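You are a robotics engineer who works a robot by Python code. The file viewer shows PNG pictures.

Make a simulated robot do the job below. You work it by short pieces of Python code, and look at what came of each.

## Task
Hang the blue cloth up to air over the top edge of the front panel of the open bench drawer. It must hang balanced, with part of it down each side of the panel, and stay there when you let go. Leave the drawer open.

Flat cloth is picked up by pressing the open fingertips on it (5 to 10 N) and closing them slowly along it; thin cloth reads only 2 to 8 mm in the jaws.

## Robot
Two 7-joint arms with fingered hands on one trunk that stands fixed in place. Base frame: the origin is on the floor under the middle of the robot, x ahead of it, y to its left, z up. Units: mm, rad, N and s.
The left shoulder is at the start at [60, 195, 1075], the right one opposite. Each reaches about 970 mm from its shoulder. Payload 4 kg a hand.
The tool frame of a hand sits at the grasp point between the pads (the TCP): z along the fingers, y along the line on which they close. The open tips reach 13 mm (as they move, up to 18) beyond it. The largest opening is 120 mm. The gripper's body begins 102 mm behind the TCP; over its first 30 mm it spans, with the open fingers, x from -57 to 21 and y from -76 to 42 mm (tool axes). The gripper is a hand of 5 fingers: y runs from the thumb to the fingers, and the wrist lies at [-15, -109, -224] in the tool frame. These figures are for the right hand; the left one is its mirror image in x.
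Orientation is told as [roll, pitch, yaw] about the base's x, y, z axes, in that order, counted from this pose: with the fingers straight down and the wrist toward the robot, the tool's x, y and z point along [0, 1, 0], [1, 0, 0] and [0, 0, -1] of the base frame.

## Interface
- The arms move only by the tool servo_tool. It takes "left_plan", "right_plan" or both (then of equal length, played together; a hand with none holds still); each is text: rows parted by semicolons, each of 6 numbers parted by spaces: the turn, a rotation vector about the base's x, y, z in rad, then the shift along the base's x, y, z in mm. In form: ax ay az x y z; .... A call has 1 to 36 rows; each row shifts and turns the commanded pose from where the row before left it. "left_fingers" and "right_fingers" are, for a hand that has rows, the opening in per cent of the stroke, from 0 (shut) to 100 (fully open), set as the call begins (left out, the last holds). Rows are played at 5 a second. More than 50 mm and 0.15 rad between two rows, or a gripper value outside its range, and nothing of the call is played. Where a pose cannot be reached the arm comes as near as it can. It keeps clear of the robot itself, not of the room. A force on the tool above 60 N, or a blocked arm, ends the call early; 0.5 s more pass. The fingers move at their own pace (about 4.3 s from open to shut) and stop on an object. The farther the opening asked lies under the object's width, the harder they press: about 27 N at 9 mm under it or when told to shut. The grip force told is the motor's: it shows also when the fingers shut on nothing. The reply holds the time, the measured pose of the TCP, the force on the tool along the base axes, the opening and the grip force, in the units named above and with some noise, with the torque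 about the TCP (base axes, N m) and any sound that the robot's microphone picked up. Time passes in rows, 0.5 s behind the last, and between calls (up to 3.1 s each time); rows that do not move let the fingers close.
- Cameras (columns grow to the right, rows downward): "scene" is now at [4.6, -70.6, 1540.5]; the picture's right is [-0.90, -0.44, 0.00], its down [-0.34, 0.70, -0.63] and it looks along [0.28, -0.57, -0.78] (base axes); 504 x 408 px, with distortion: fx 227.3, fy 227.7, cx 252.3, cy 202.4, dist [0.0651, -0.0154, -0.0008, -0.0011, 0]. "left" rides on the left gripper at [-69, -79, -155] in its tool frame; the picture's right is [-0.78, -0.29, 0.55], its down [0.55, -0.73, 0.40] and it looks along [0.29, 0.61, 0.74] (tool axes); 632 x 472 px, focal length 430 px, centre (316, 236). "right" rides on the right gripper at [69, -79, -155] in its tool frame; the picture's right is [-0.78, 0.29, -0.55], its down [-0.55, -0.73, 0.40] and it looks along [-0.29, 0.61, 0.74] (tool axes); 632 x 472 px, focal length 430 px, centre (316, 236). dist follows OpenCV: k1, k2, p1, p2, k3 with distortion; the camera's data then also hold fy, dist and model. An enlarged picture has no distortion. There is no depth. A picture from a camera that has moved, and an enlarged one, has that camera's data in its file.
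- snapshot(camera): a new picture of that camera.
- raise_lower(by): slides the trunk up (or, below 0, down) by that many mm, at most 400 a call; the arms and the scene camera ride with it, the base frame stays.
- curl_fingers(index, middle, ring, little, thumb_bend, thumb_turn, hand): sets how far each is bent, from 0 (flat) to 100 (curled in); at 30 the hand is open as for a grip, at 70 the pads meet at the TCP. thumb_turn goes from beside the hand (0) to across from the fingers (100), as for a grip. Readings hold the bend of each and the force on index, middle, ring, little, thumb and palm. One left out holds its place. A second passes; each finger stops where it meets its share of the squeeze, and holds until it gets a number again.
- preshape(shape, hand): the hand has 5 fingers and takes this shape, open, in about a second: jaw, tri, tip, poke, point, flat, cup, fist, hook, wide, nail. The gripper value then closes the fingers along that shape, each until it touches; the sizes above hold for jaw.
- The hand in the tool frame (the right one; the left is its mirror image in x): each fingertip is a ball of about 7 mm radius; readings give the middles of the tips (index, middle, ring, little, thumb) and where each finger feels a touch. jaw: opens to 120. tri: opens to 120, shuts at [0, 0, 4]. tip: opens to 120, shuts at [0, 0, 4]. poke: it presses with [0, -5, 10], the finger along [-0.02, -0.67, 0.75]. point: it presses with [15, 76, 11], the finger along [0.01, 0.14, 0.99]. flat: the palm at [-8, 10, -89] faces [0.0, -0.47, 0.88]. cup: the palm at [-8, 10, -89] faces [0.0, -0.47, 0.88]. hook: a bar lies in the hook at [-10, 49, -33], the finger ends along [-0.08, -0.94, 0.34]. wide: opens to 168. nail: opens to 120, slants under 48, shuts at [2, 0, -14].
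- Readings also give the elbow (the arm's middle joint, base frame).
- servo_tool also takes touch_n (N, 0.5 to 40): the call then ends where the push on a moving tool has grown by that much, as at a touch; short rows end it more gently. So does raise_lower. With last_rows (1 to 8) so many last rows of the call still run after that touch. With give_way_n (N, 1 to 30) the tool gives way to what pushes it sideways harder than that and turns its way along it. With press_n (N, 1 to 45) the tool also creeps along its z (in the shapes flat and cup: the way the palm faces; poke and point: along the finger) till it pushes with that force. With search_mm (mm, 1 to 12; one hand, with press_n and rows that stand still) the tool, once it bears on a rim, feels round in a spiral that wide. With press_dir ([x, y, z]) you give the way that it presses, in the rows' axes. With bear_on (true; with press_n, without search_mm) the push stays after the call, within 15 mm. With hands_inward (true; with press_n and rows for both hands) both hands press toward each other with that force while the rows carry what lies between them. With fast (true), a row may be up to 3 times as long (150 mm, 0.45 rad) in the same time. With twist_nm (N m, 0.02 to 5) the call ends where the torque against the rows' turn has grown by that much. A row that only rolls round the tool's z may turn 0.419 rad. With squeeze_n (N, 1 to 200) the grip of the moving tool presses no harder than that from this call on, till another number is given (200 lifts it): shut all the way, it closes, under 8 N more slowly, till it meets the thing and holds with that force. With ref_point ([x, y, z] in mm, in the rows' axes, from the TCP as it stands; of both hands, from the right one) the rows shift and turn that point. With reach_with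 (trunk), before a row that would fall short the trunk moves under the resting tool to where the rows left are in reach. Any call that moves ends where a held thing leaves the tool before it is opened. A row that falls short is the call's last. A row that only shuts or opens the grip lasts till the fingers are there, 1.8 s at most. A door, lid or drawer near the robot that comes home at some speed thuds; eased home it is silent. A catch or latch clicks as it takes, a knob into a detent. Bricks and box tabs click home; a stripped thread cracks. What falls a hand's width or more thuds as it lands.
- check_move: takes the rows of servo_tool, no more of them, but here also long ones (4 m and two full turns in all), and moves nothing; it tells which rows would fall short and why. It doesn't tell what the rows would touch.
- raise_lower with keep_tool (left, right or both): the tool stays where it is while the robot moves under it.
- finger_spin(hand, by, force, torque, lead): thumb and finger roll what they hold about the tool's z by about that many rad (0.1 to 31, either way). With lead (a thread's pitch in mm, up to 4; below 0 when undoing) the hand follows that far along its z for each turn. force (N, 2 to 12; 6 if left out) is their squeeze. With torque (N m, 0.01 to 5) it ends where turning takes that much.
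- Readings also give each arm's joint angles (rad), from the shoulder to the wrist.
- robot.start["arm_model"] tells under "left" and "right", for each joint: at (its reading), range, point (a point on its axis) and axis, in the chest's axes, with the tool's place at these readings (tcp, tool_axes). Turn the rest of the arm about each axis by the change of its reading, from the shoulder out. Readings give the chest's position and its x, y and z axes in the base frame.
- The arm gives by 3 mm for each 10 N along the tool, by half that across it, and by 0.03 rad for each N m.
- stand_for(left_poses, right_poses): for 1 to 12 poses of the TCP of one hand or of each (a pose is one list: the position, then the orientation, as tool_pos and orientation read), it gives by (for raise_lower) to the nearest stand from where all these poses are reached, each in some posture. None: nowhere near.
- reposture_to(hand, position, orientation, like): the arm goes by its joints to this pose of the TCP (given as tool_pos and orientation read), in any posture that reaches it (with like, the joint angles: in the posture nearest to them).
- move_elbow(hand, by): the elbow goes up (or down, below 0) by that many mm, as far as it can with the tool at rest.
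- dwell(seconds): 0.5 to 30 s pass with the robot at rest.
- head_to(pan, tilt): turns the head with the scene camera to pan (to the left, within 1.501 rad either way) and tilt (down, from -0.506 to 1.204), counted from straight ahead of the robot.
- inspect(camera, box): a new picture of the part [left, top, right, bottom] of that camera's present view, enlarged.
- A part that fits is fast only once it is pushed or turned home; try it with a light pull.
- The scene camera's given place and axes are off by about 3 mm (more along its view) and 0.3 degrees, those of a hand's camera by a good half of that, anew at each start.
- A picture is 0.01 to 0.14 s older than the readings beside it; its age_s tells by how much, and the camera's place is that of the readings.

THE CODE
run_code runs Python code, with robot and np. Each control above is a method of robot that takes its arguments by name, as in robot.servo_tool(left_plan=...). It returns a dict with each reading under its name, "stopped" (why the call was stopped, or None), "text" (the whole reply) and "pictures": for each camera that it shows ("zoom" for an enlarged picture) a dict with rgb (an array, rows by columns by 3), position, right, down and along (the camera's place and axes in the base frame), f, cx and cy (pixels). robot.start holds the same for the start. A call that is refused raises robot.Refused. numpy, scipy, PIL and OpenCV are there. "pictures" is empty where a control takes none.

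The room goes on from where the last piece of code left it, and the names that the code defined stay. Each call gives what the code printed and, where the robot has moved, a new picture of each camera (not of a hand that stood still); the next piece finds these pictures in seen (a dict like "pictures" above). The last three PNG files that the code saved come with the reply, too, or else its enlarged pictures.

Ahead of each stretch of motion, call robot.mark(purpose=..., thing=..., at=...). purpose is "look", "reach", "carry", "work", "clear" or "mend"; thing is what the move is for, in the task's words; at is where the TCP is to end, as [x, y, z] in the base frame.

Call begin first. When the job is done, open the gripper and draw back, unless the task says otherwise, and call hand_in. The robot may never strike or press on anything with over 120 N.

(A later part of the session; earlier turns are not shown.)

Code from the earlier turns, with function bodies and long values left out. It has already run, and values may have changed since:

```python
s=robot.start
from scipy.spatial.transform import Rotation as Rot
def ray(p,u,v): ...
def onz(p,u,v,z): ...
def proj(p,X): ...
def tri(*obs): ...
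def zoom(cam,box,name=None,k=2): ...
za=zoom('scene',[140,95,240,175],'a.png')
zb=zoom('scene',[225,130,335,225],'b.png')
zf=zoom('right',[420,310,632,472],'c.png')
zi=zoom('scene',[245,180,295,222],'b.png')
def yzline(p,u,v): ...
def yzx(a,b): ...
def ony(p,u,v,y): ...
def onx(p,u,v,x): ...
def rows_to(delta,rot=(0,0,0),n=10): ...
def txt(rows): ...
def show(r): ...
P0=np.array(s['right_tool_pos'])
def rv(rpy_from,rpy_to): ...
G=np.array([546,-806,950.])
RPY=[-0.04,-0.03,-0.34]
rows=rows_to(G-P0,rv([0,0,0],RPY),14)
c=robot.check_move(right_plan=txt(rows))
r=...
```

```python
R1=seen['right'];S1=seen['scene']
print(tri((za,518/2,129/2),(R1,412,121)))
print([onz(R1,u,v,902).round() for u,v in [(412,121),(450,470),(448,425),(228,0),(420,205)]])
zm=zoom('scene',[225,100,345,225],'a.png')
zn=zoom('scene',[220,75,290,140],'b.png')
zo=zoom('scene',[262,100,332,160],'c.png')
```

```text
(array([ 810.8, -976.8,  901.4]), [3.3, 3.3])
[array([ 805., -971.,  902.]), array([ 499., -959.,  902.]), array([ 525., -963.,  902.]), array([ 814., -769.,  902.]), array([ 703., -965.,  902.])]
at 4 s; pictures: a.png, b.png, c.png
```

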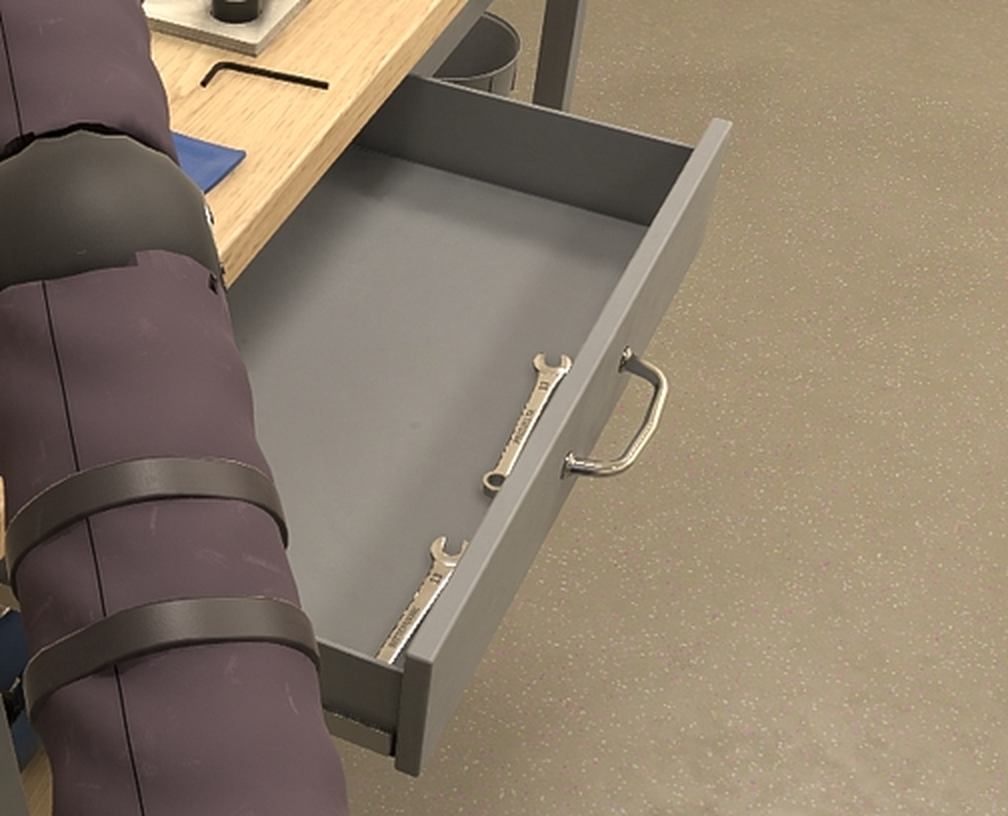

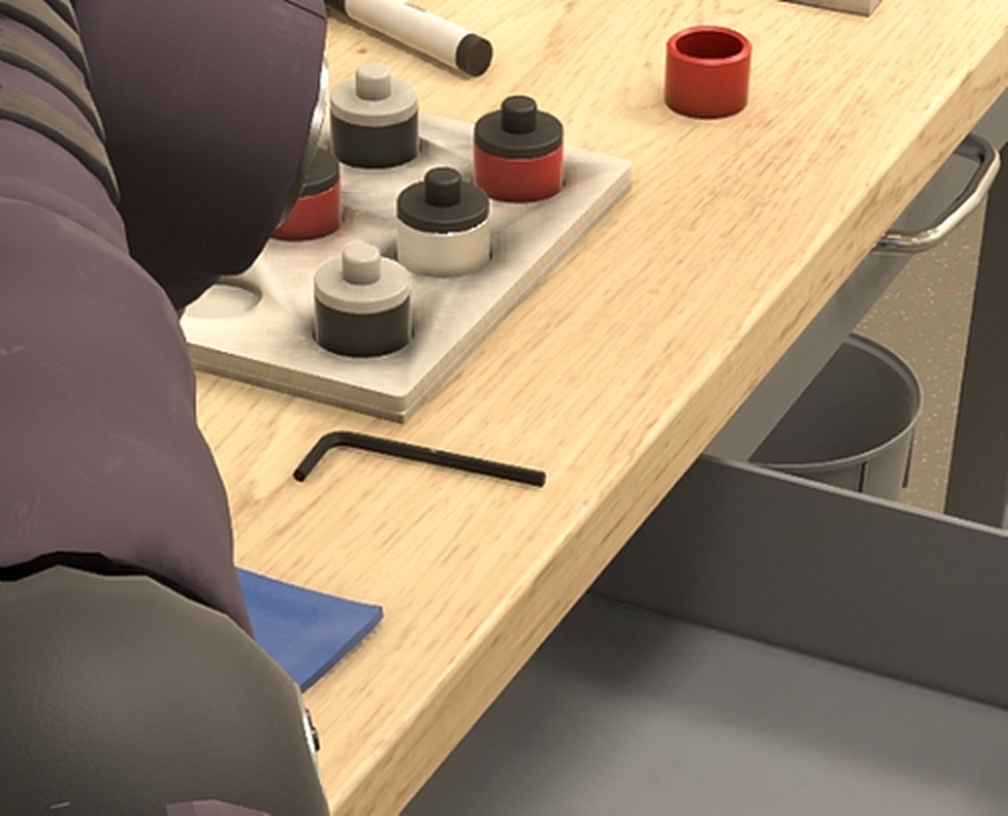

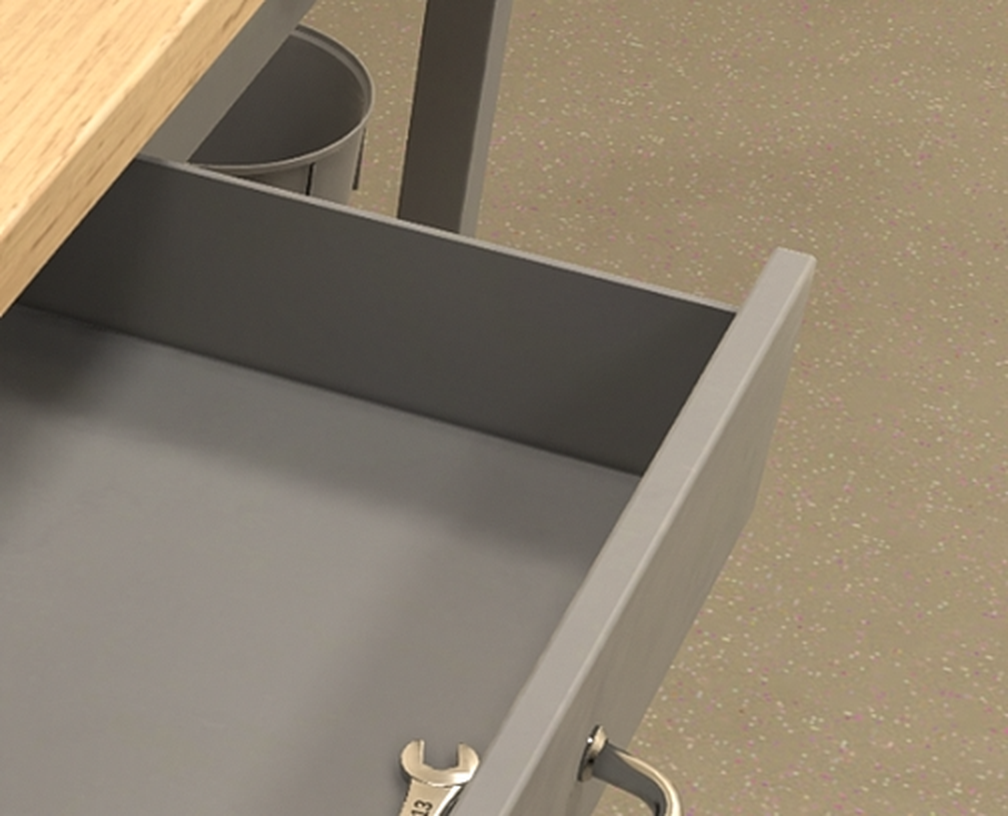

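```python
print('cloth 4th',onz(zn,383/2,607/2,904).round())
print([onz(za,u/2,v/2,904).round(0) for u,v in [(83,463),(518,129),(692,697)]])
print('hexkey',tri((zn,299/2,477/2),(R1,502,396)))
for z in (857,):
    a=onz(zo,779/2,248/2,z);b=onz(zo,815/2,257/2,z)
    sd=onx(zo,736/2,314/2,a[0])
    print(a.round(),b.round(),'side',sd.round(),'floor',ony(zo,640/2,476/2,sd[1]).round(),ony(zo,200/2,356/2,sd[1]).round())
    print(onz(zm,406/2,654/2,z).round(),onz(zm,432/2,661/2,z).round())
print('wrench',[onz(zm,u/2,v/2,755).round() for u,v in [(552,362),(494,483),(449,548),(385,660)]])
def tips(r):
    R=Rot.from_euler('xyz',r['right_orientation']).as_matrix()@np.array([[0,1,0],[1,0,0],[0,0,-1.]]).T
    return (np.array(r['right_fingertips'])@R.T+np.array(r['right_tool_pos'])).round(1)
print(tips(r))
```

```text
cloth 4th [ 484. -971.  904.]
[array([ 816., -652.,  904.]), array([ 812., -979.,  904.]), array([ 484., -640.,  904.])]
hexkey (array([  548.7, -1023.6,   911.5]), [2.7, 2.7])
[  192. -1253.   857.] [  178. -1253.   857.] side [  192. -1189.   864.] floor [  215. -1189.   784.] [  408. -1189.   784.]
[ 193. -609.  857.] [ 177. -611.  857.]
wrench [array([  236., -1021.,   755.]), array([ 228., -870.,  755.]), array([ 232., -793.,  755.]), array([ 232., -678.,  755.])]
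[[ 593.8 -814.9  949. ]
 [ 588.9 -831.9  949. ]
 [ 584.5 -847.2  954.4]
 [ 580.7 -861.1  971. ]
 [ 501.2 -788.3  946.9]]
at 4 s; pictures: none, as the robot has not moved
```

```python
r=robot.servo_tool(right_plan=txt([[0,0,0,0,0,-5]]*6+[[0,0,0,0,0,-3]]*8),touch_n=3); show(r); print(tips(r))
```

```text
stopped stopped in row 11 (right hand): the force on the tool changed by as much as was asked; the commanded pose now lies on the row's line, as far along as the tool got
clock 7.0
right_tool_pos [545.4, -804.5, 916.1]
right_orientation [-0.042, -0.021, -0.344]
right_wrist_force [-1.6, 0.9, 2.4]
right_ft_torque [0.03, 0.14, 0.01]
right_grip_width 74.9
right_finger_force 5.7
right_finger forces [0.0, 0.0, 0.1, 0.0, 0.0, 0.0]
right_fingertips [[4.9, 42.4, 4.8], [-11.1, 44.2, 4.4], [-26.8, 41.6, -0.1], [-42.2, 44.1, -15.5], [-0.3, -42.3, 5.4]]
right_elbow [273.1, -453.4, 1188.1]
right_joint angles [0.714, 0.888, -0.417, 0.597, 0.555, 0.86, -0.806]
chest position [1.5, -2.5, 1074.6]
[[ 587.  -814.4  912. ]
 [ 583.3 -830.   913.1]
 [ 575.5 -843.7  918.2]
 [ 572.6 -858.3  934.3]
 [ 505.5 -790.8  909.8]]
at 7 s; pictures: scene, right
```

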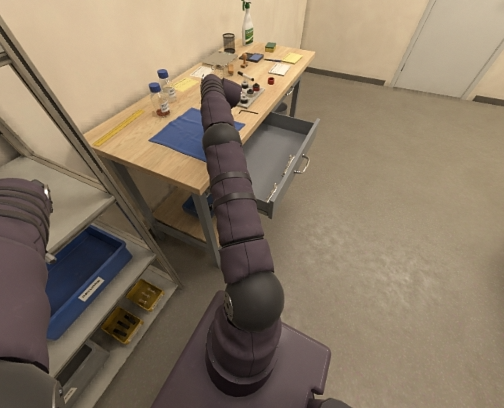

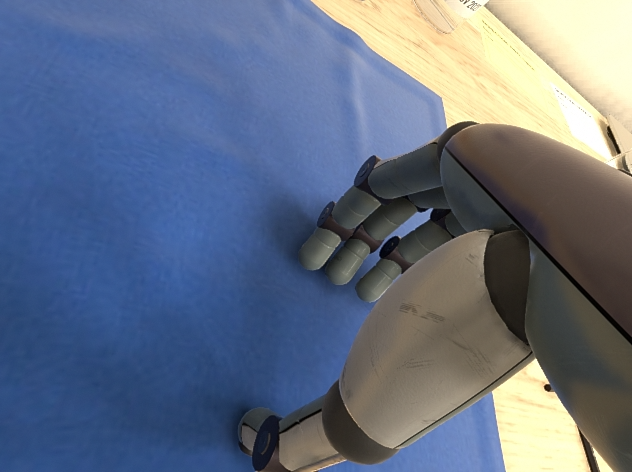

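```python
robot.mark(purpose='work',thing='blue cloth',at=[546,-805,914])
r=robot.servo_tool(right_plan=txt([[0.0028,0.008,0,0,0,0]]*3+[[0]*6]*2),press_n=7); show(r); print(tips(r))
if 4<r['right_wrist_force'][2]<12:
    r=robot.servo_tool(right_plan=txt([[0]*6]*18),press_n=7,right_fingers=0); show(r); print(tips(r)); print(r['text'])
```

```text
stopped None
clock 8.5
right_tool_pos [547.1, -805.8, 915.6]
right_orientation [-0.044, -0.004, -0.345]
right_wrist_force [0.3, 0.3, 6.7]
right_ft_torque [-0.04, -0.08, 0.0]
right_grip_width 64.0
right_finger_force 0.4
right_finger forces [0.1, 0.0, 0.1, 0.0, 0.0, 0.0]
right_fingertips [[6.0, 39.1, 5.4], [-10.7, 39.1, 6.1], [-27.2, 33.9, 0.6], [-41.6, 36.7, -14.5], [-0.1, -39.8, 4.2]]
right_elbow [276.1, -455.6, 1177.3]
right_joint angles [0.721, 0.916, -0.419, 0.548, 0.536, 0.89, -0.78]
chest position [1.5, -2.1, 1074.7]
[[ 585.9 -813.6  910.1]
 [ 580.2 -829.3  910.1]
 [ 569.8 -842.9  916.3]
 [ 567.7 -856.7  932.1]
 [ 509.6 -792.6  911.2]]
stopped None
clock 12.5
right_tool_pos [547.5, -805.3, 914.9]
right_orientation [-0.042, -0.005, -0.342]
right_wrist_force [2.9, 1.0, 5.6]
right_ft_torque [-0.02, -0.05, 0.04]
right_grip_width 2.3
right_finger_force 26.8
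right_finger forces [0.1, 0.0, 0.1, 0.1, 0.1, 0.0]
right_fingertips [[3.3, 12.2, 5.7], [-11.4, 6.5, 5.0], [-27.8, 2.9, -0.2], [-41.9, 4.4, -15.0], [1.7, -4.9, 1.4]]
right_elbow [276.7, -455.8, 1176.4]
right_joint angles [0.723, 0.92, -0.415, 0.541, 0.534, 0.895, -0.778]
chest position [1.3, -2.0, 1074.5]
[[ 560.  -806.5  909.1]
 [ 549.8 -818.4  910.4]
 [ 540.9 -832.4  916.3]
 [ 537.7 -845.6  931.7]
 [ 543.4 -802.1  913.4]]
clock: 12.5
left_tool_pos: [558.8, -84.1, 1058.9]
left_orientation: [0.001, 0.002, -0.001]
left_wrist_force: [0.1, -0.2, -0.1]
left_mean force: [0.04, -0.11, -0.09]
left_ft_torque: [-0.01, -0.02, -0.01]
left_grip_width: 119.8
left_finger_force: 0.1
left_shape: jaw
left_bend: [30.0, 30.0, 30.0, 30.0, 30.0, 97.0]
left_finger forces: [0.1, 0.0, 0.1, 0.0, 0.1, 0.1]
left_fingertips: [[-6.1, 67.0, 3.9], [10.5, 67.2, 5.1], [27.6, 67.4, 0.2], [43.3, 69.3, -18.3], [0.0, -67.2, 1.7]]
left_joint angles: [-1.501, 0.819, -1.0, 1.761, -0.01, 0.559, 0.675]
left_elbow: [113.2, 18.3, 1378.7]
right_tool_pos: [547.5, -805.3, 914.9]
right_orientation: [-0.042, -0.005, -0.342]
right_wrist_force: [2.9, 1.0, 5.6]
right_mean force: [1.43, 0.2, 7.03]
right_ft_torque: [-0.02, -0.05, 0.04]
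right_grip_width: 2.3
right_finger_force: 26.8
right_shape: jaw
right_bend: [66.0, 70.0, 71.0, 71.0, 69.0, 100.0]
right_finger forces: [0.1, 0.0, 0.1, 0.1, 0.1, 0.0]
right_fingertips: [[3.3, 12.2, 5.7], [-11.4, 6.5, 5.0], [-27.8, 2.9, -0.2], [-41.9, 4.4, -15.0], [1.7, -4.9, 1.4]]
right_joint angles: [0.723, 0.92, -0.415, 0.541, 0.534, 0.895, -0.778]
right_elbow: [276.7, -455.8, 1176.4]
right joints allow a turn about the tool's z of: [1.571, -0.175]
trunk travel left (down, up): [-497.0, 93.0]
chest position: [1.3, -2.0, 1074.5]
chest axes: [[1.0, 0.0, -0.0015], [0.0, 1.0, 0.0016], [0.0015, -0.0016, 1.0]]
head pan, tilt: [-1.115, 0.887]
at 13 s; pictures: scene, right
```

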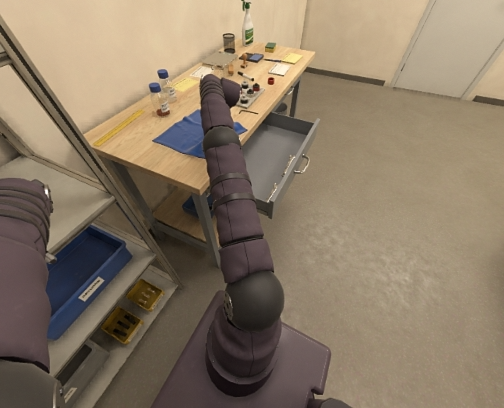

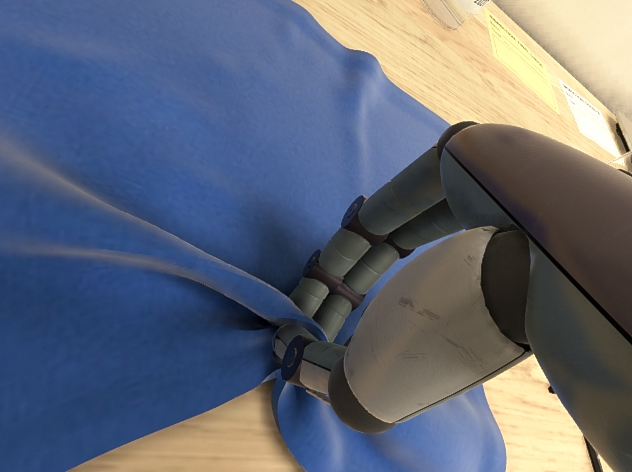

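```python
def bez(pts,n,rot=(0,0,0)):
    pts=np.array(pts,float); t=np.linspace(0,1,n+1); e=t*t*(3-2*t); out=[]
    for k in e:
        q=pts.copy()
        while len(q)>1: q=q[:-1]*(1-k)+q[1:]*k
        out.append(q[0])
    d=np.diff(np.array(out),axis=0)
    return [list(np.array(rot,float)*k)+list(x) for k,x in zip(np.diff(e),d)]
P=np.array(r['right_tool_pos'])
rows=bez([P,P+[-15,0,120],[400,-812,1095]],14)
c=robot.check_move(right_plan=txt(rows)); print(c['text'])
if 'every row' in c['text']:
    robot.mark(purpose='carry',thing='blue cloth',at=[400,-812,1095])
    r=robot.servo_tool(right_plan=txt(rows)); show(r)
    z2=zoom('scene',[150,70,330,220],'a.png')
```

```text
every row is in reach
right fingertips at the last pose, as now bent (base frame): [[411.0, -814.0, 1086.0], [401.0, -825.0, 1086.0], [392.0, -840.0, 1092.0], [389.0, -853.0, 1108.0], [394.0, -809.0, 1089.0]]
stopped None
clock 15.7
right_tool_pos [400.8, -812.9, 1092.2]
right_orientation [-0.041, -0.006, -0.34]
right_wrist_force [-0.2, -0.2, -0.1]
right_ft_torque [0.02, -0.02, -0.03]
right_grip_width 1.3
right_finger_force 27.1
right_finger forces [0.1, 0.0, 0.0, 0.0, 0.0, 0.0]
right_fingertips [[3.9, 12.1, 6.2], [-10.9, 7.3, 4.8], [-27.2, 1.8, -0.4], [-41.9, 4.4, -15.0], [1.7, -4.9, 1.4]]
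right_elbow [188.0, -436.6, 1299.6]
right_joint angles [0.771, 0.489, -0.435, 0.778, 0.515, 1.117, -0.895]
chest position [1.4, -2.5, 1073.4]
at 17 s; pictures: scene, right, a.png
```

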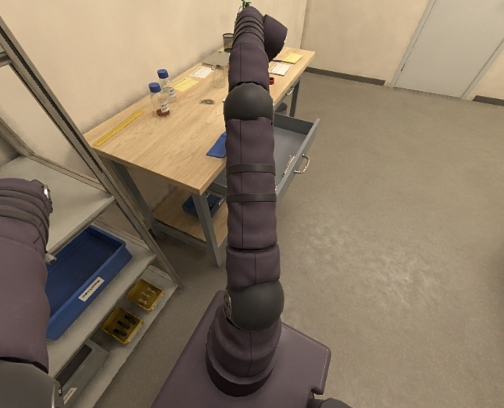

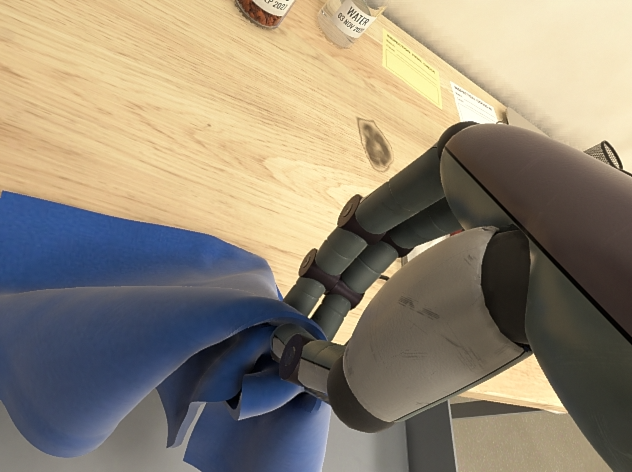

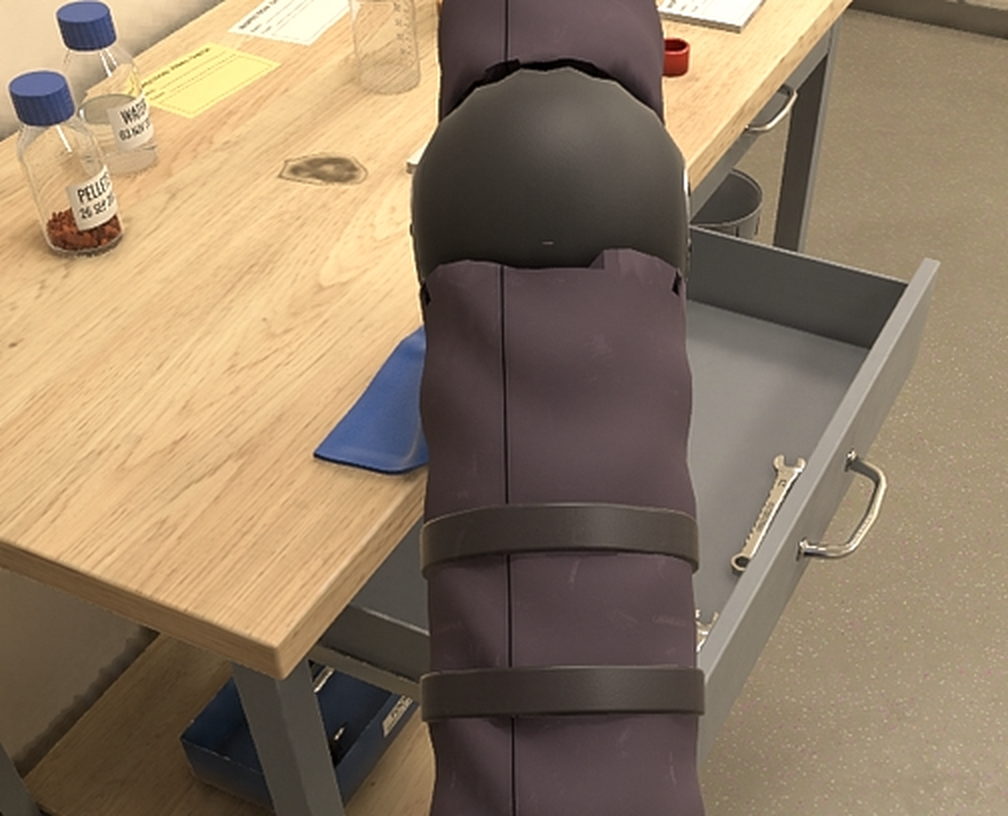

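```python
R2=seen['right']
print([onz(R2,u,v,903).round() for u,v in [(2,191),(120,217),(210,235),(265,259)]], onz(z2,315/2,455/2,903).round())
print(tri((z2,315/2,455/2),(R2,2,191)))
z3=zoom('right',[130,280,390,472],'a.png')
z4=zoom('right',[370,370,510,472],'b.png')
print(R2['position'])
```

```text
[array([ 521., -677.,  903.]), array([ 528., -756.,  903.]), array([ 536., -833.,  903.]), array([ 529., -891.,  903.])] [ 530. -687.  903.]
(array([ 519. , -677.7,  912.4]), [2.3, 2.3])
[ 351.3 -714.6 1242.4]
at 17 s; pictures: a.png, b.png
```

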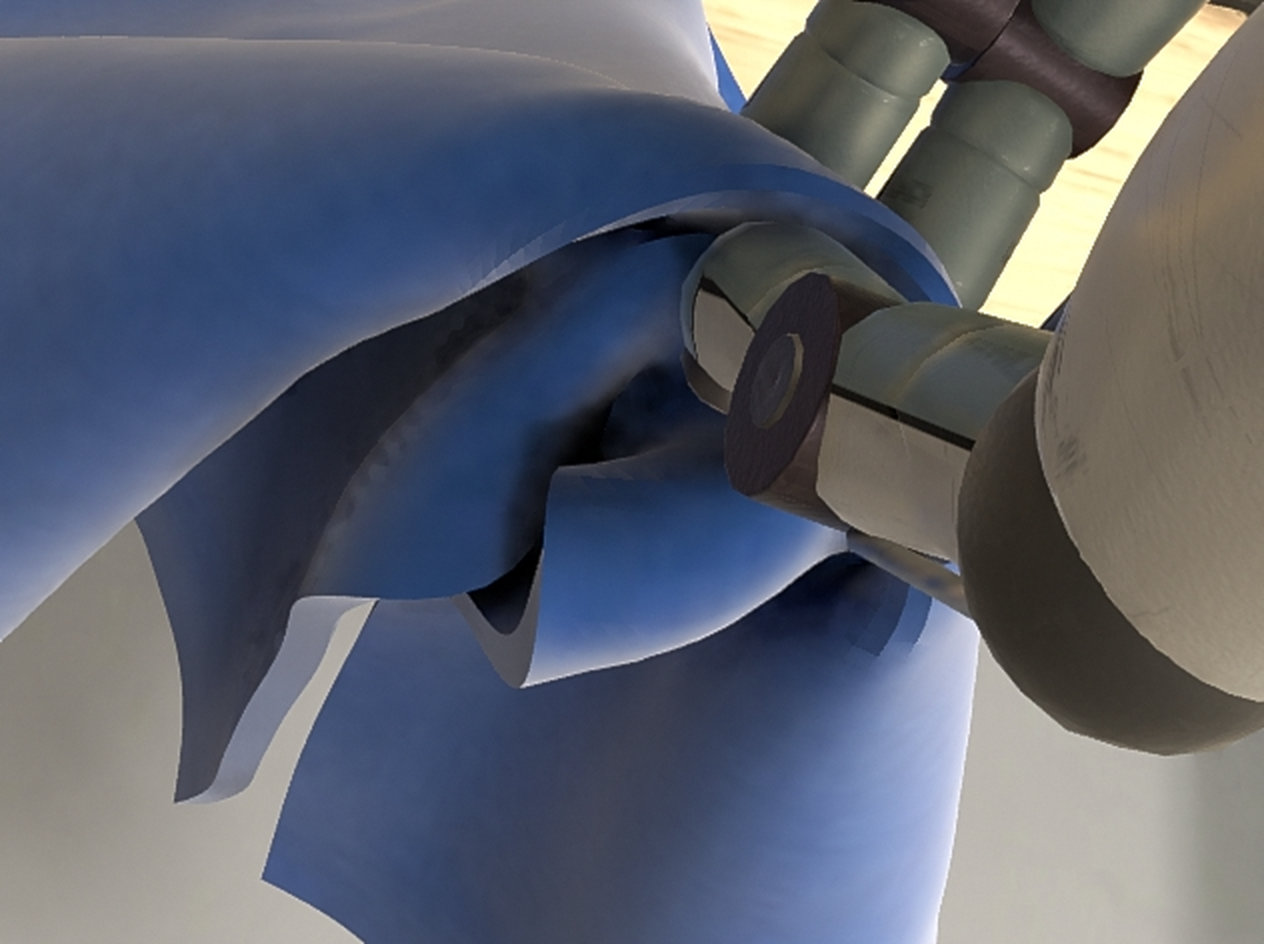

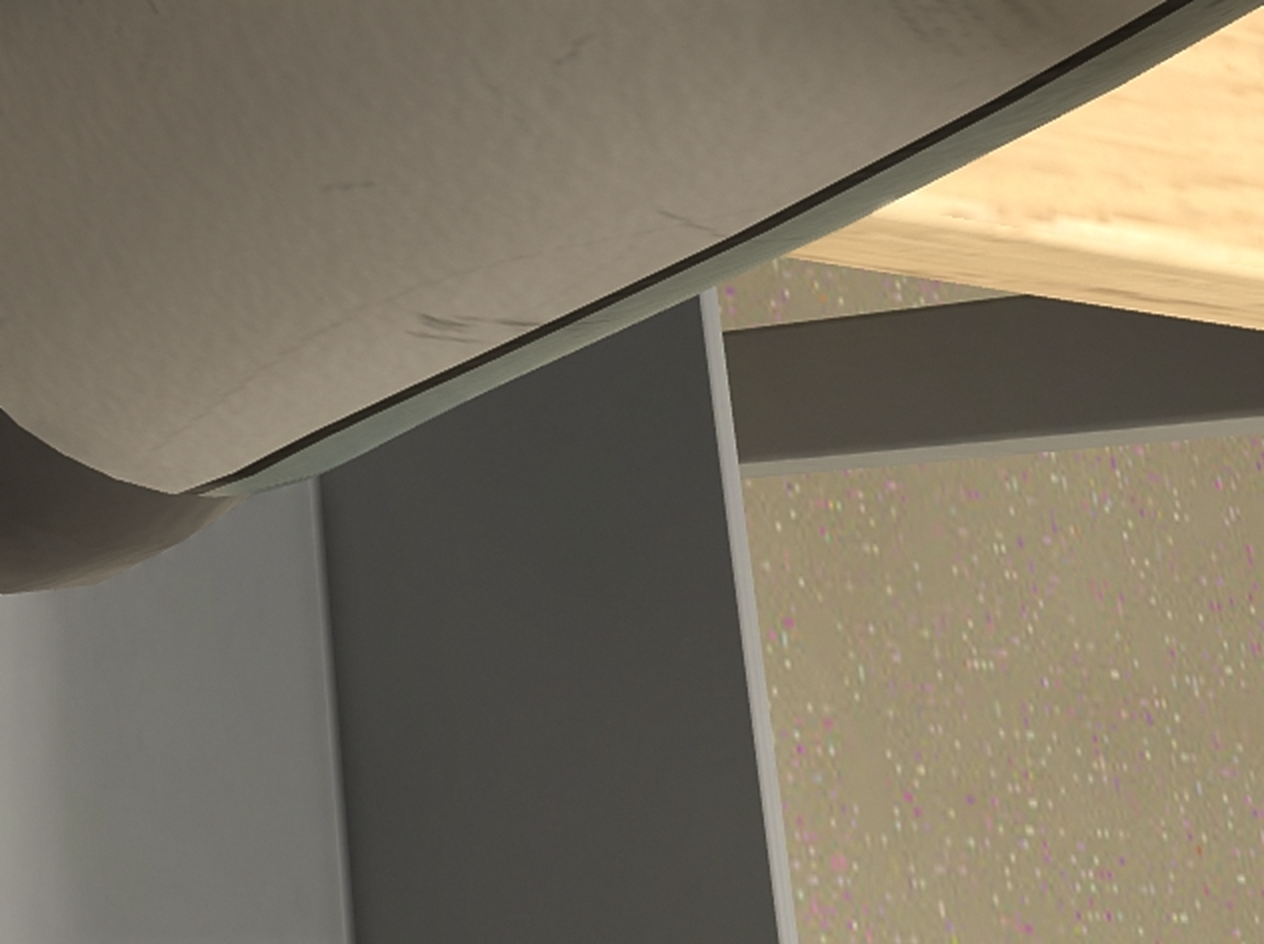

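```python
print('far side top',yzx((zo,400/2,227/2),(z4,735/2,550/2)),'floor',yzx((zo,200/2,356/2),(z4,332/2,650/2)))
P=np.array(r['right_tool_pos'])
rows=bez([P,[260,-820,1088],[150,-825,1062]],14)
c=robot.check_move(right_plan=txt(rows)); print(c['text'])
if 'every row' in c['text']:
    robot.mark(purpose='carry',thing='blue cloth',at=[150,-825,1062])
    r=robot.servo_tool(right_plan=txt(rows)); show(r)
    z5=zoom('scene',[215,60,365,220],'a.png')
```

```text
far side top [-1187.2   865.4] floor [-1198.3   778.2]
every row is in reach
right fingertips at the last pose, as now bent (base frame): [[160.0, -825.0, 1054.0], [151.0, -838.0, 1056.0], [140.0, -851.0, 1062.0], [138.0, -865.0, 1077.0], [144.0, -821.0, 1058.0]]
stopped None
clock 20.2
right_tool_pos [147.3, -824.9, 1063.9]
right_orientation [-0.041, -0.006, -0.34]
right_wrist_force [0.8, 0.7, -0.5]
right_ft_torque [0.05, 0.0, 0.01]
right_grip_width 1.3
right_finger_force 27.5
right_finger forces [0.0, 0.1, 0.1, 0.0, 0.0, 0.0]
right_fingertips [[3.9, 12.1, 6.2], [-10.9, 7.3, 4.8], [-27.2, 1.8, -0.4], [-41.9, 4.4, -15.0], [3.3, -5.3, 2.6]]
right_elbow [95.7, -440.3, 1327.6]
right_joint angles [1.225, 0.332, -0.424, 1.023, 0.784, 1.258, -1.405]
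chest position [-0.1, -3.3, 1073.7]
at 21 s; pictures: scene, right, a.png
```

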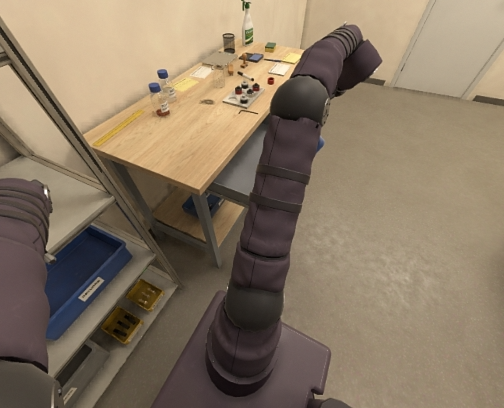

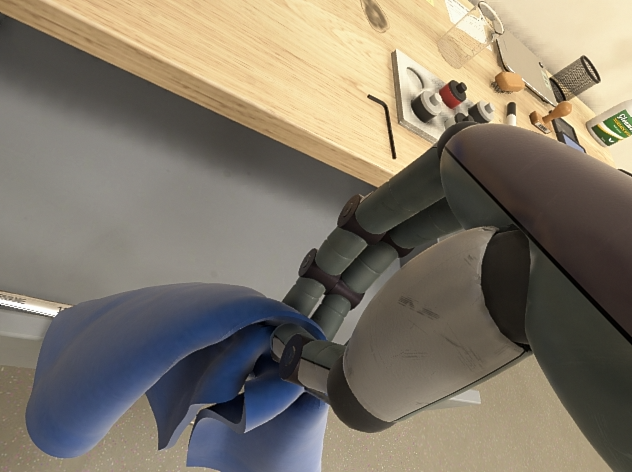

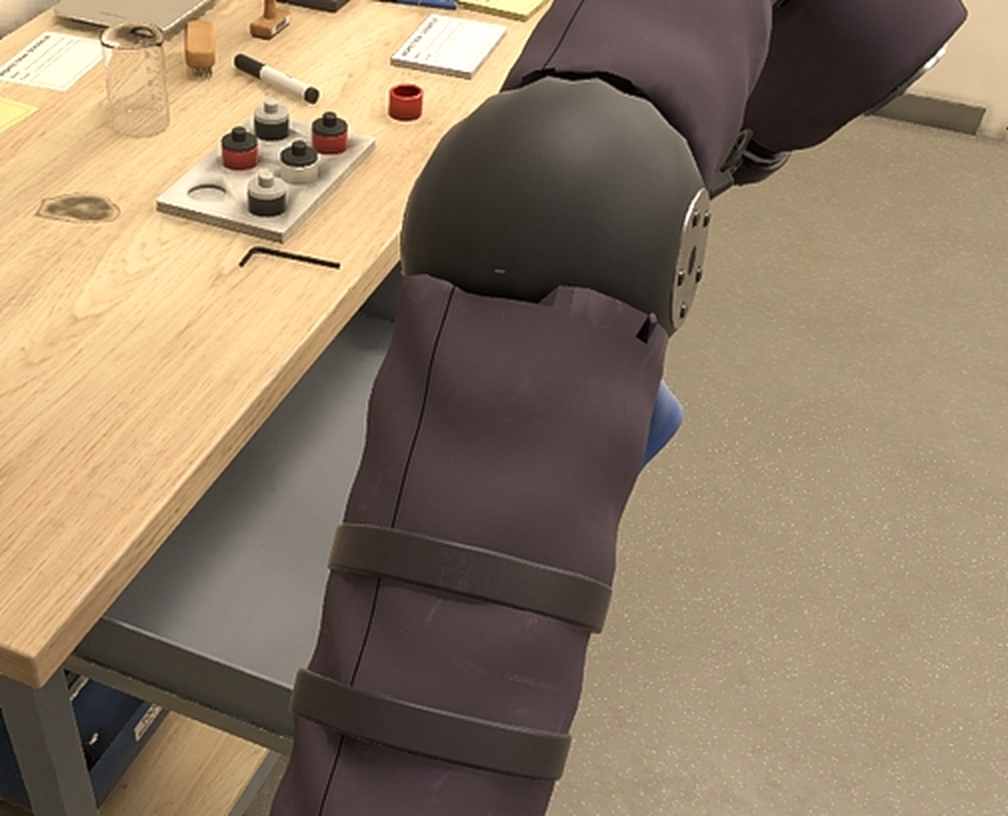

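```python
R3=seen['right']
z6=zoom('right',[420,360,520,435],'a.png')
z7=zoom('right',[0,270,140,400],'b.png')
z8=zoom('right',[0,250,340,472],'c.png')
print(R3['position'])
```

```text
[  98.1 -727.5 1214.5]
at 23 s; pictures: a.png, b.png, c.png
```

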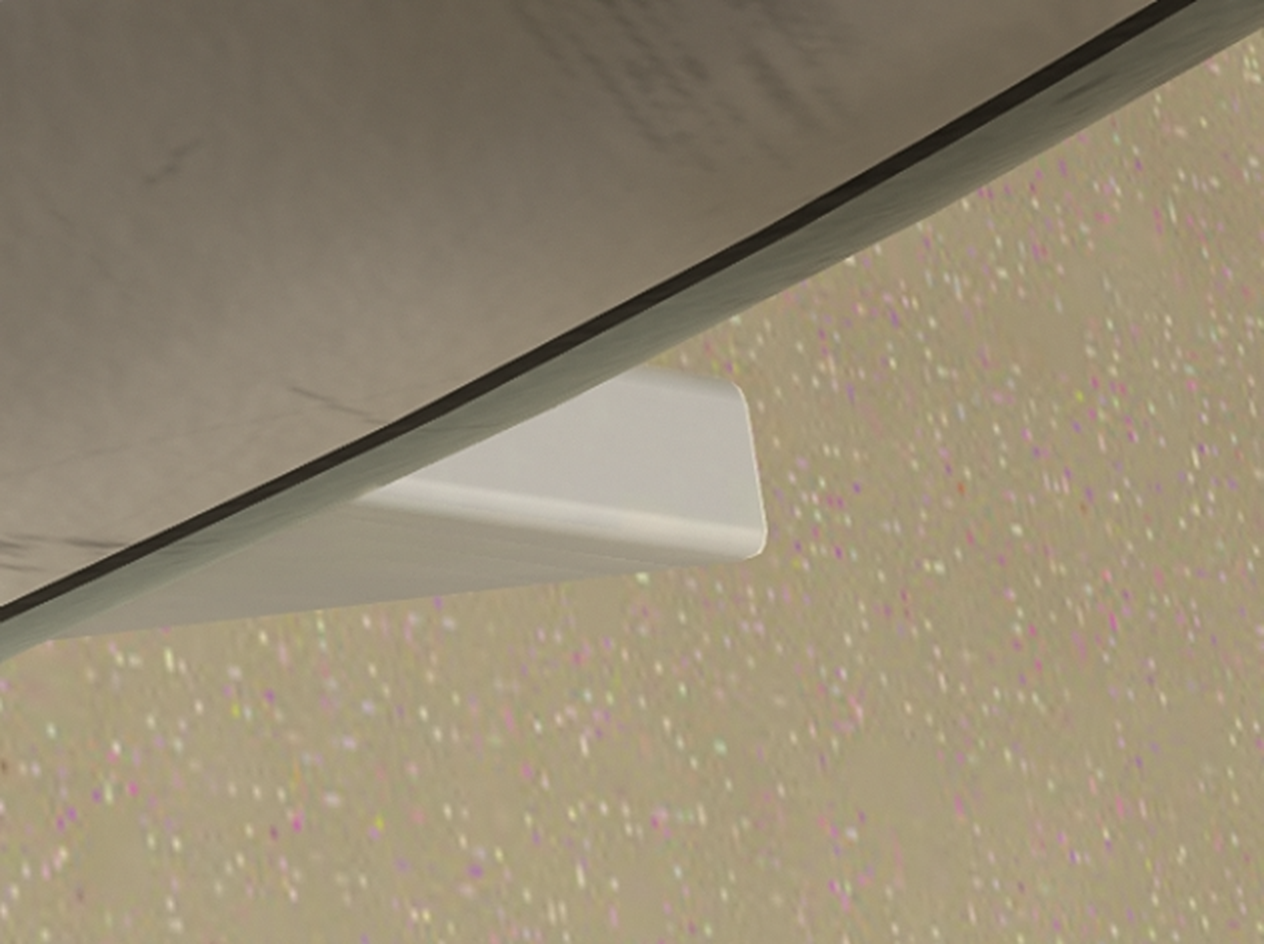

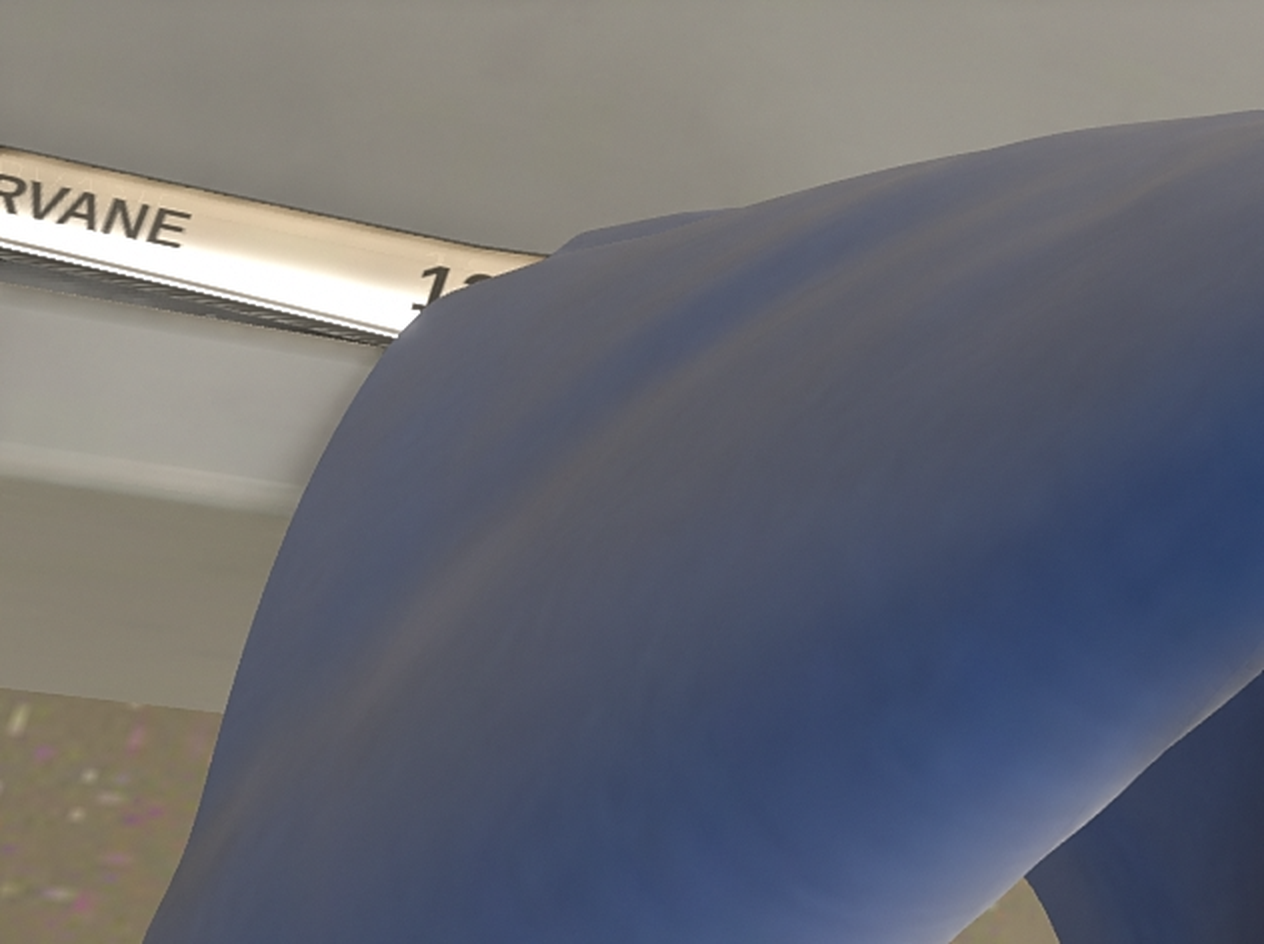

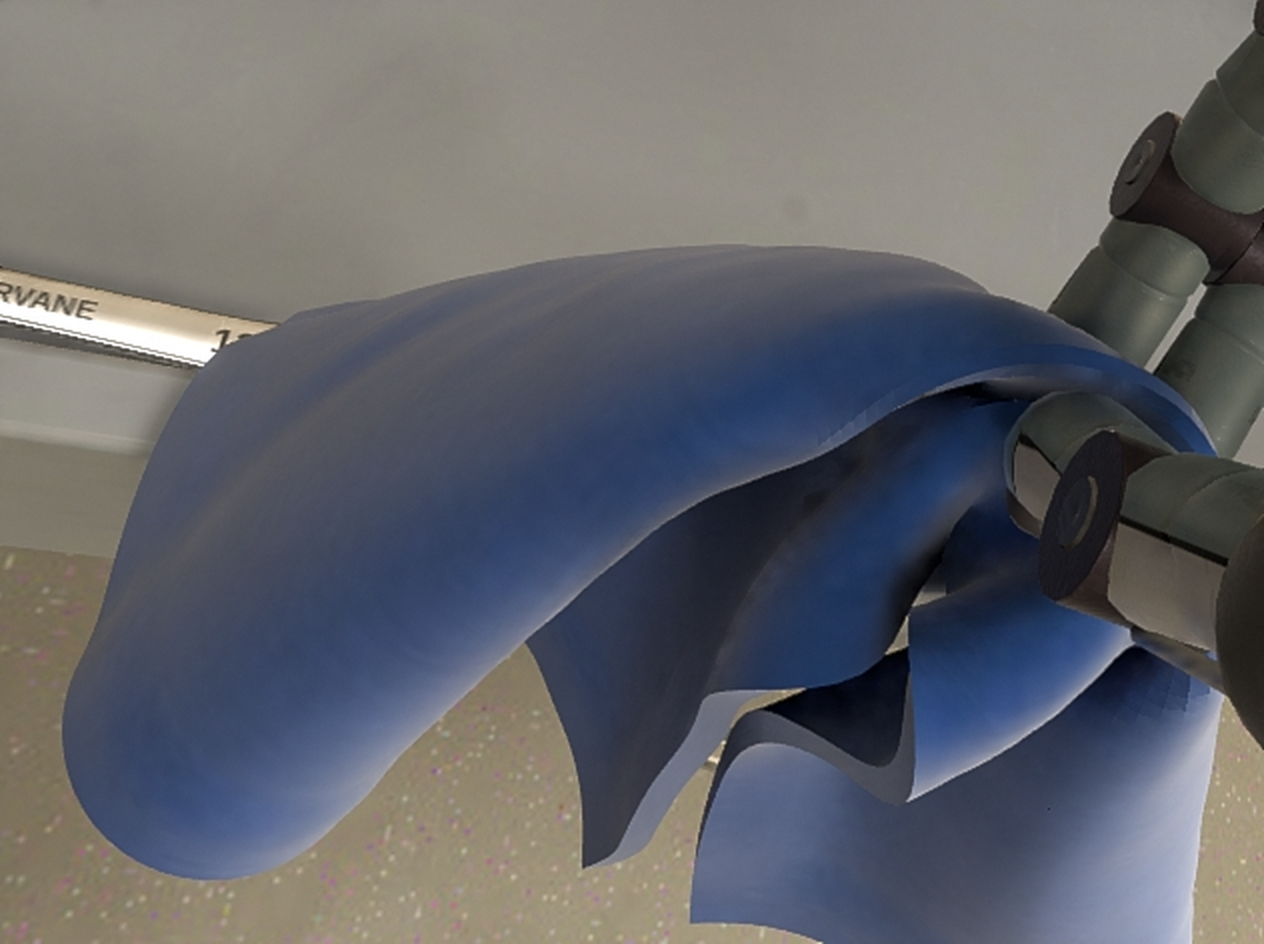

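```python
print('far in',tri((zo,779/2,248/2),(z6,741/2,385/2)),'far out',tri((zo,816/2,258/2),(z6,767/2,545/2)))
print('wrench E',tri((zi,523/2,266/2),(z7,172/2,228/2)))
print('spot',tri((zb,429/2,304/2),(z8,795/2,208/2)))
print('hexkey',tri((zn,299/2,477/2),(R3,368,96)),tri((zn,543/2,479/2),(R3,394,157)), tri((R1,502,396),(R3,368,96)))
for z in (857,865,875):
    print(z,[onz(z7,u/2,v/2,z).round() for u,v in [(0,283),(380,348),(0,467),(295,505)]],[onz(z6,u/2,v/2,z).round() for u,v in [(741,385),(767,545)]])
print('bench edge', onz(R3,200,75,900).round(), onx(R3,200,106,439).round(),onx(R3,10,18,439).round())
```

```text
far in (array([  178.7, -1176.2,   901.3]), [1.4, 1.4]) far out (array([  164.8, -1176.1,   901.3]), [1.1, 1.1])
wrench E (array([ 227.8, -724.8,  758.1]), [2.9, 2.9])
spot (array([ 301.7, -900.2,  756.4]), [3.5, 3.5])
hexkey (array([  552.1, -1031.9,   903.7]), [5.1, 5.1]) (array([  460.9, -1068.5,   907.6]), [4.7, 4.7]) (array([  549.4, -1030.1,   902. ]), [2.1, 2.1])
857 [array([ 189., -714.,  857.]), array([ 189., -746.,  857.]), array([ 173., -719.,  857.]), array([ 173., -743.,  857.])] [array([  188., -1239.,   857.]), array([  173., -1240.,   857.])]
865 [array([ 187., -714.,  865.]), array([ 187., -745.,  865.]), array([ 171., -719.,  865.]), array([ 171., -742.,  865.])] [array([  186., -1228.,   865.]), array([  171., -1228.,   865.])]
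875 [array([ 185., -714.,  875.]), array([ 185., -745.,  875.]), array([ 169., -719.,  875.]), array([ 169., -742.,  875.])] [array([  184., -1214.,   875.]), array([  169., -1214.,   875.])]
bench edge [ 438. -803.  900.] [ 439. -819.  859.] [ 439. -644.  859.]
at 23 s; pictures: none, as the robot has not moved
```

```python
P=np.array(r['right_tool_pos'])
rows=bez([P,[138,-825,1020],[122,-825,980]],10)
c=robot.check_move(right_plan=txt(rows)); print(c['text'])
if 'every row' in c['text']:
    robot.mark(purpose='carry',thing='blue cloth',at=[122,-825,980])
    r=robot.servo_tool(right_plan=txt(rows)); show(r)
    z9=zoom('scene',[240,90,370,220],'a.png')
    z10=zoom('right',[0,170,400,472],'b.png')
```

```text
every row is in reach
right fingertips at the last pose, as now bent (base frame): [[135.0, -825.0, 971.0], [126.0, -838.0, 972.0], [115.0, -851.0, 978.0], [113.0, -865.0, 993.0], [119.0, -820.0, 975.0]]
stopped None
clock 24.9
right_tool_pos [123.1, -824.3, 979.5]
right_orientation [-0.041, -0.006, -0.34]
right_wrist_force [0.1, 0.0, -0.4]
right_ft_torque [0.0, -0.01, 0.03]
right_grip_width 1.3
right_finger_force 26.9
right_finger forces [0.0, 0.0, 0.0, 0.1, 0.0, 0.1]
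right_fingertips [[3.9, 12.1, 6.2], [-10.9, 7.3, 4.8], [-27.2, 1.8, -0.4], [-41.9, 4.4, -15.0], [3.3, -5.3, 2.6]]
right_elbow [94.6, -459.6, 1304.9]
right_joint angles [1.267, 0.408, -0.454, 1.136, 0.899, 1.171, -1.593]
chest position [-0.1, -3.4, 1073.7]
at 25 s; pictures: scene, right, a.png, b.png
```

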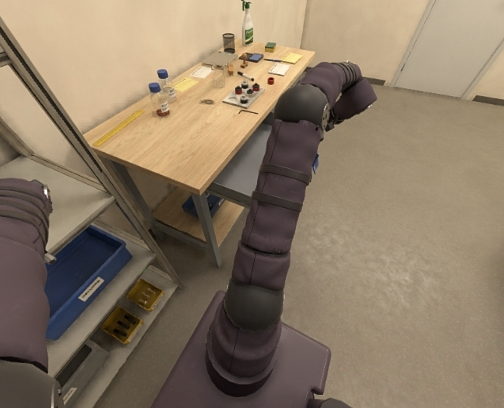

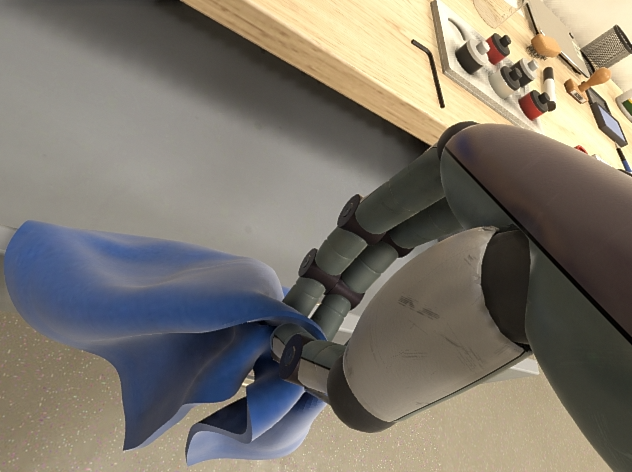

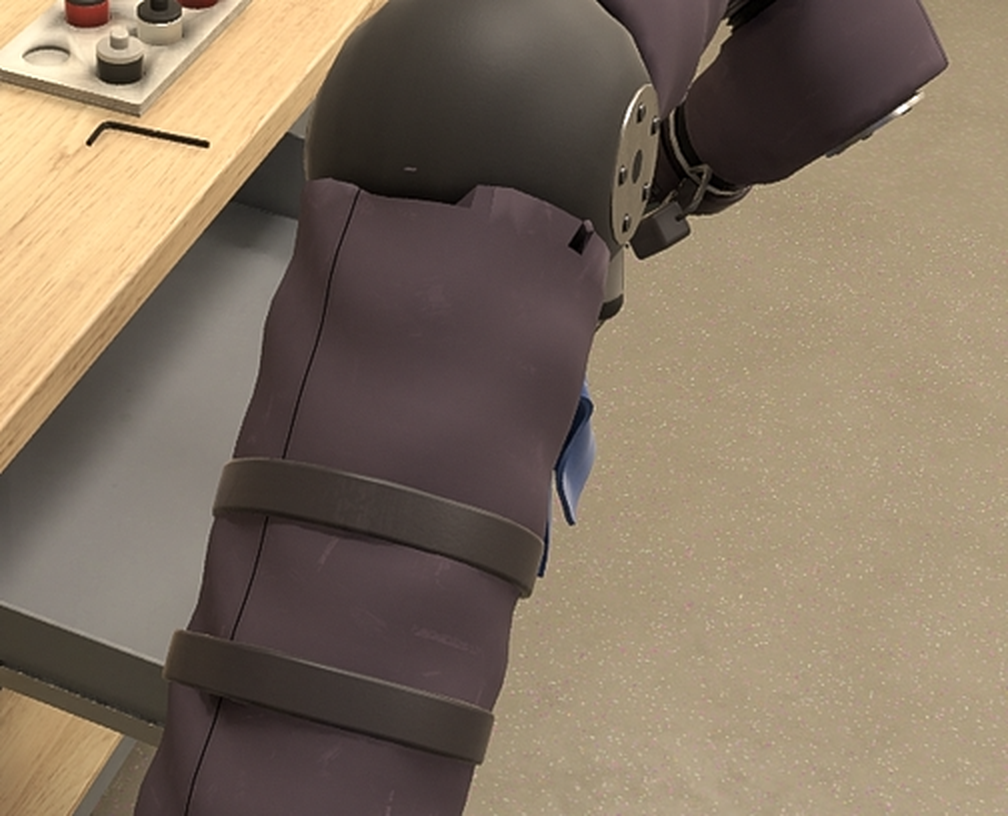

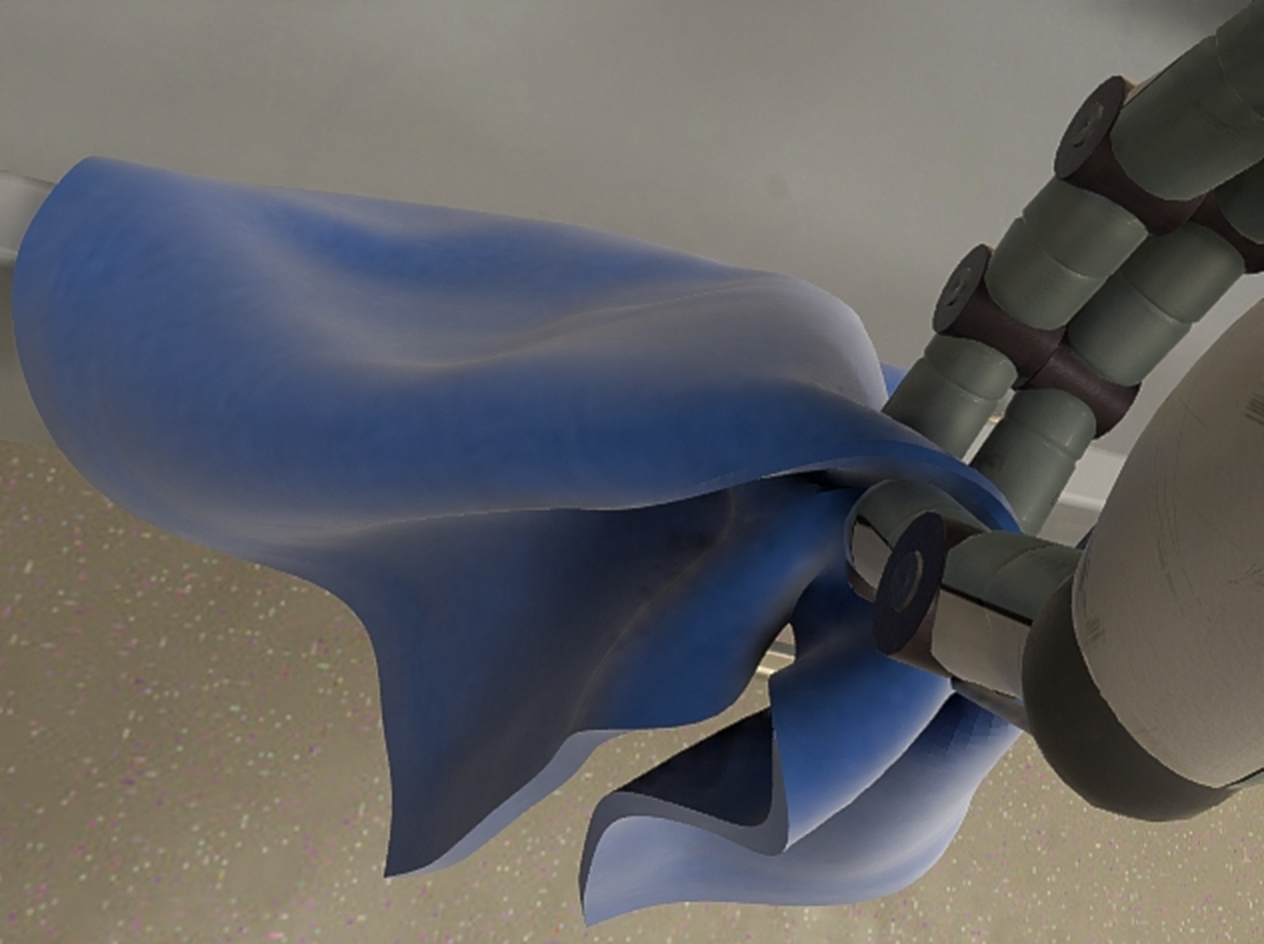

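```python
R4=seen['right']
print('near corner',tri((z9,541/2,577/2),(z10,386/2,877/2)),'far corner',tri((z9,574/2,525/2),(z10,588/2,926/2)))
print('edge at panel',[onz(z10,u/2,v/2,864).round() for u,v in [(88,157),(40,205),(14,275)]])
for u,v in [(40,420),(130,510),(300,575),(370,630),(392,780)]:
    print((u,v),[onz(z10,u/2,v/2,z).round() for z in (860,840,820)])
print('sil',[onz(z10,u/2,v/2,864).round() for u,v in [(300,190),(600,232),(800,280),(890,368)]])
```

```text
near corner (array([  81.9, -798.1,  831.8]), [1.6, 1.6]) far corner (array([  73.9, -829.7,  856.6]), [1.2, 1.2])
edge at panel [array([ 194., -714.,  864.]), array([ 183., -710.,  864.]), array([ 169., -710.,  864.])]
(40, 420) [array([ 147., -721.,  860.]), array([ 152., -720.,  840.]), array([ 157., -720.,  820.])]
(130, 510) [array([ 134., -737.,  860.]), array([ 139., -738.,  840.]), array([ 143., -739.,  820.])]
(300, 575) [array([ 127., -766.,  860.]), array([ 131., -769.,  840.]), array([ 135., -772.,  820.])]
(370, 630) [array([ 119., -780.,  860.]), array([ 123., -784.,  840.]), array([ 126., -788.,  820.])]
(392, 780) [array([  95., -789.,  860.]), array([  96., -794.,  840.]), array([  98., -798.,  820.])]
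sil [array([ 198., -748.,  864.]), array([ 208., -808.,  864.]), array([ 210., -858.,  864.]), array([ 194., -884.,  864.])]
at 25 s; pictures: none, as the robot has not moved
```

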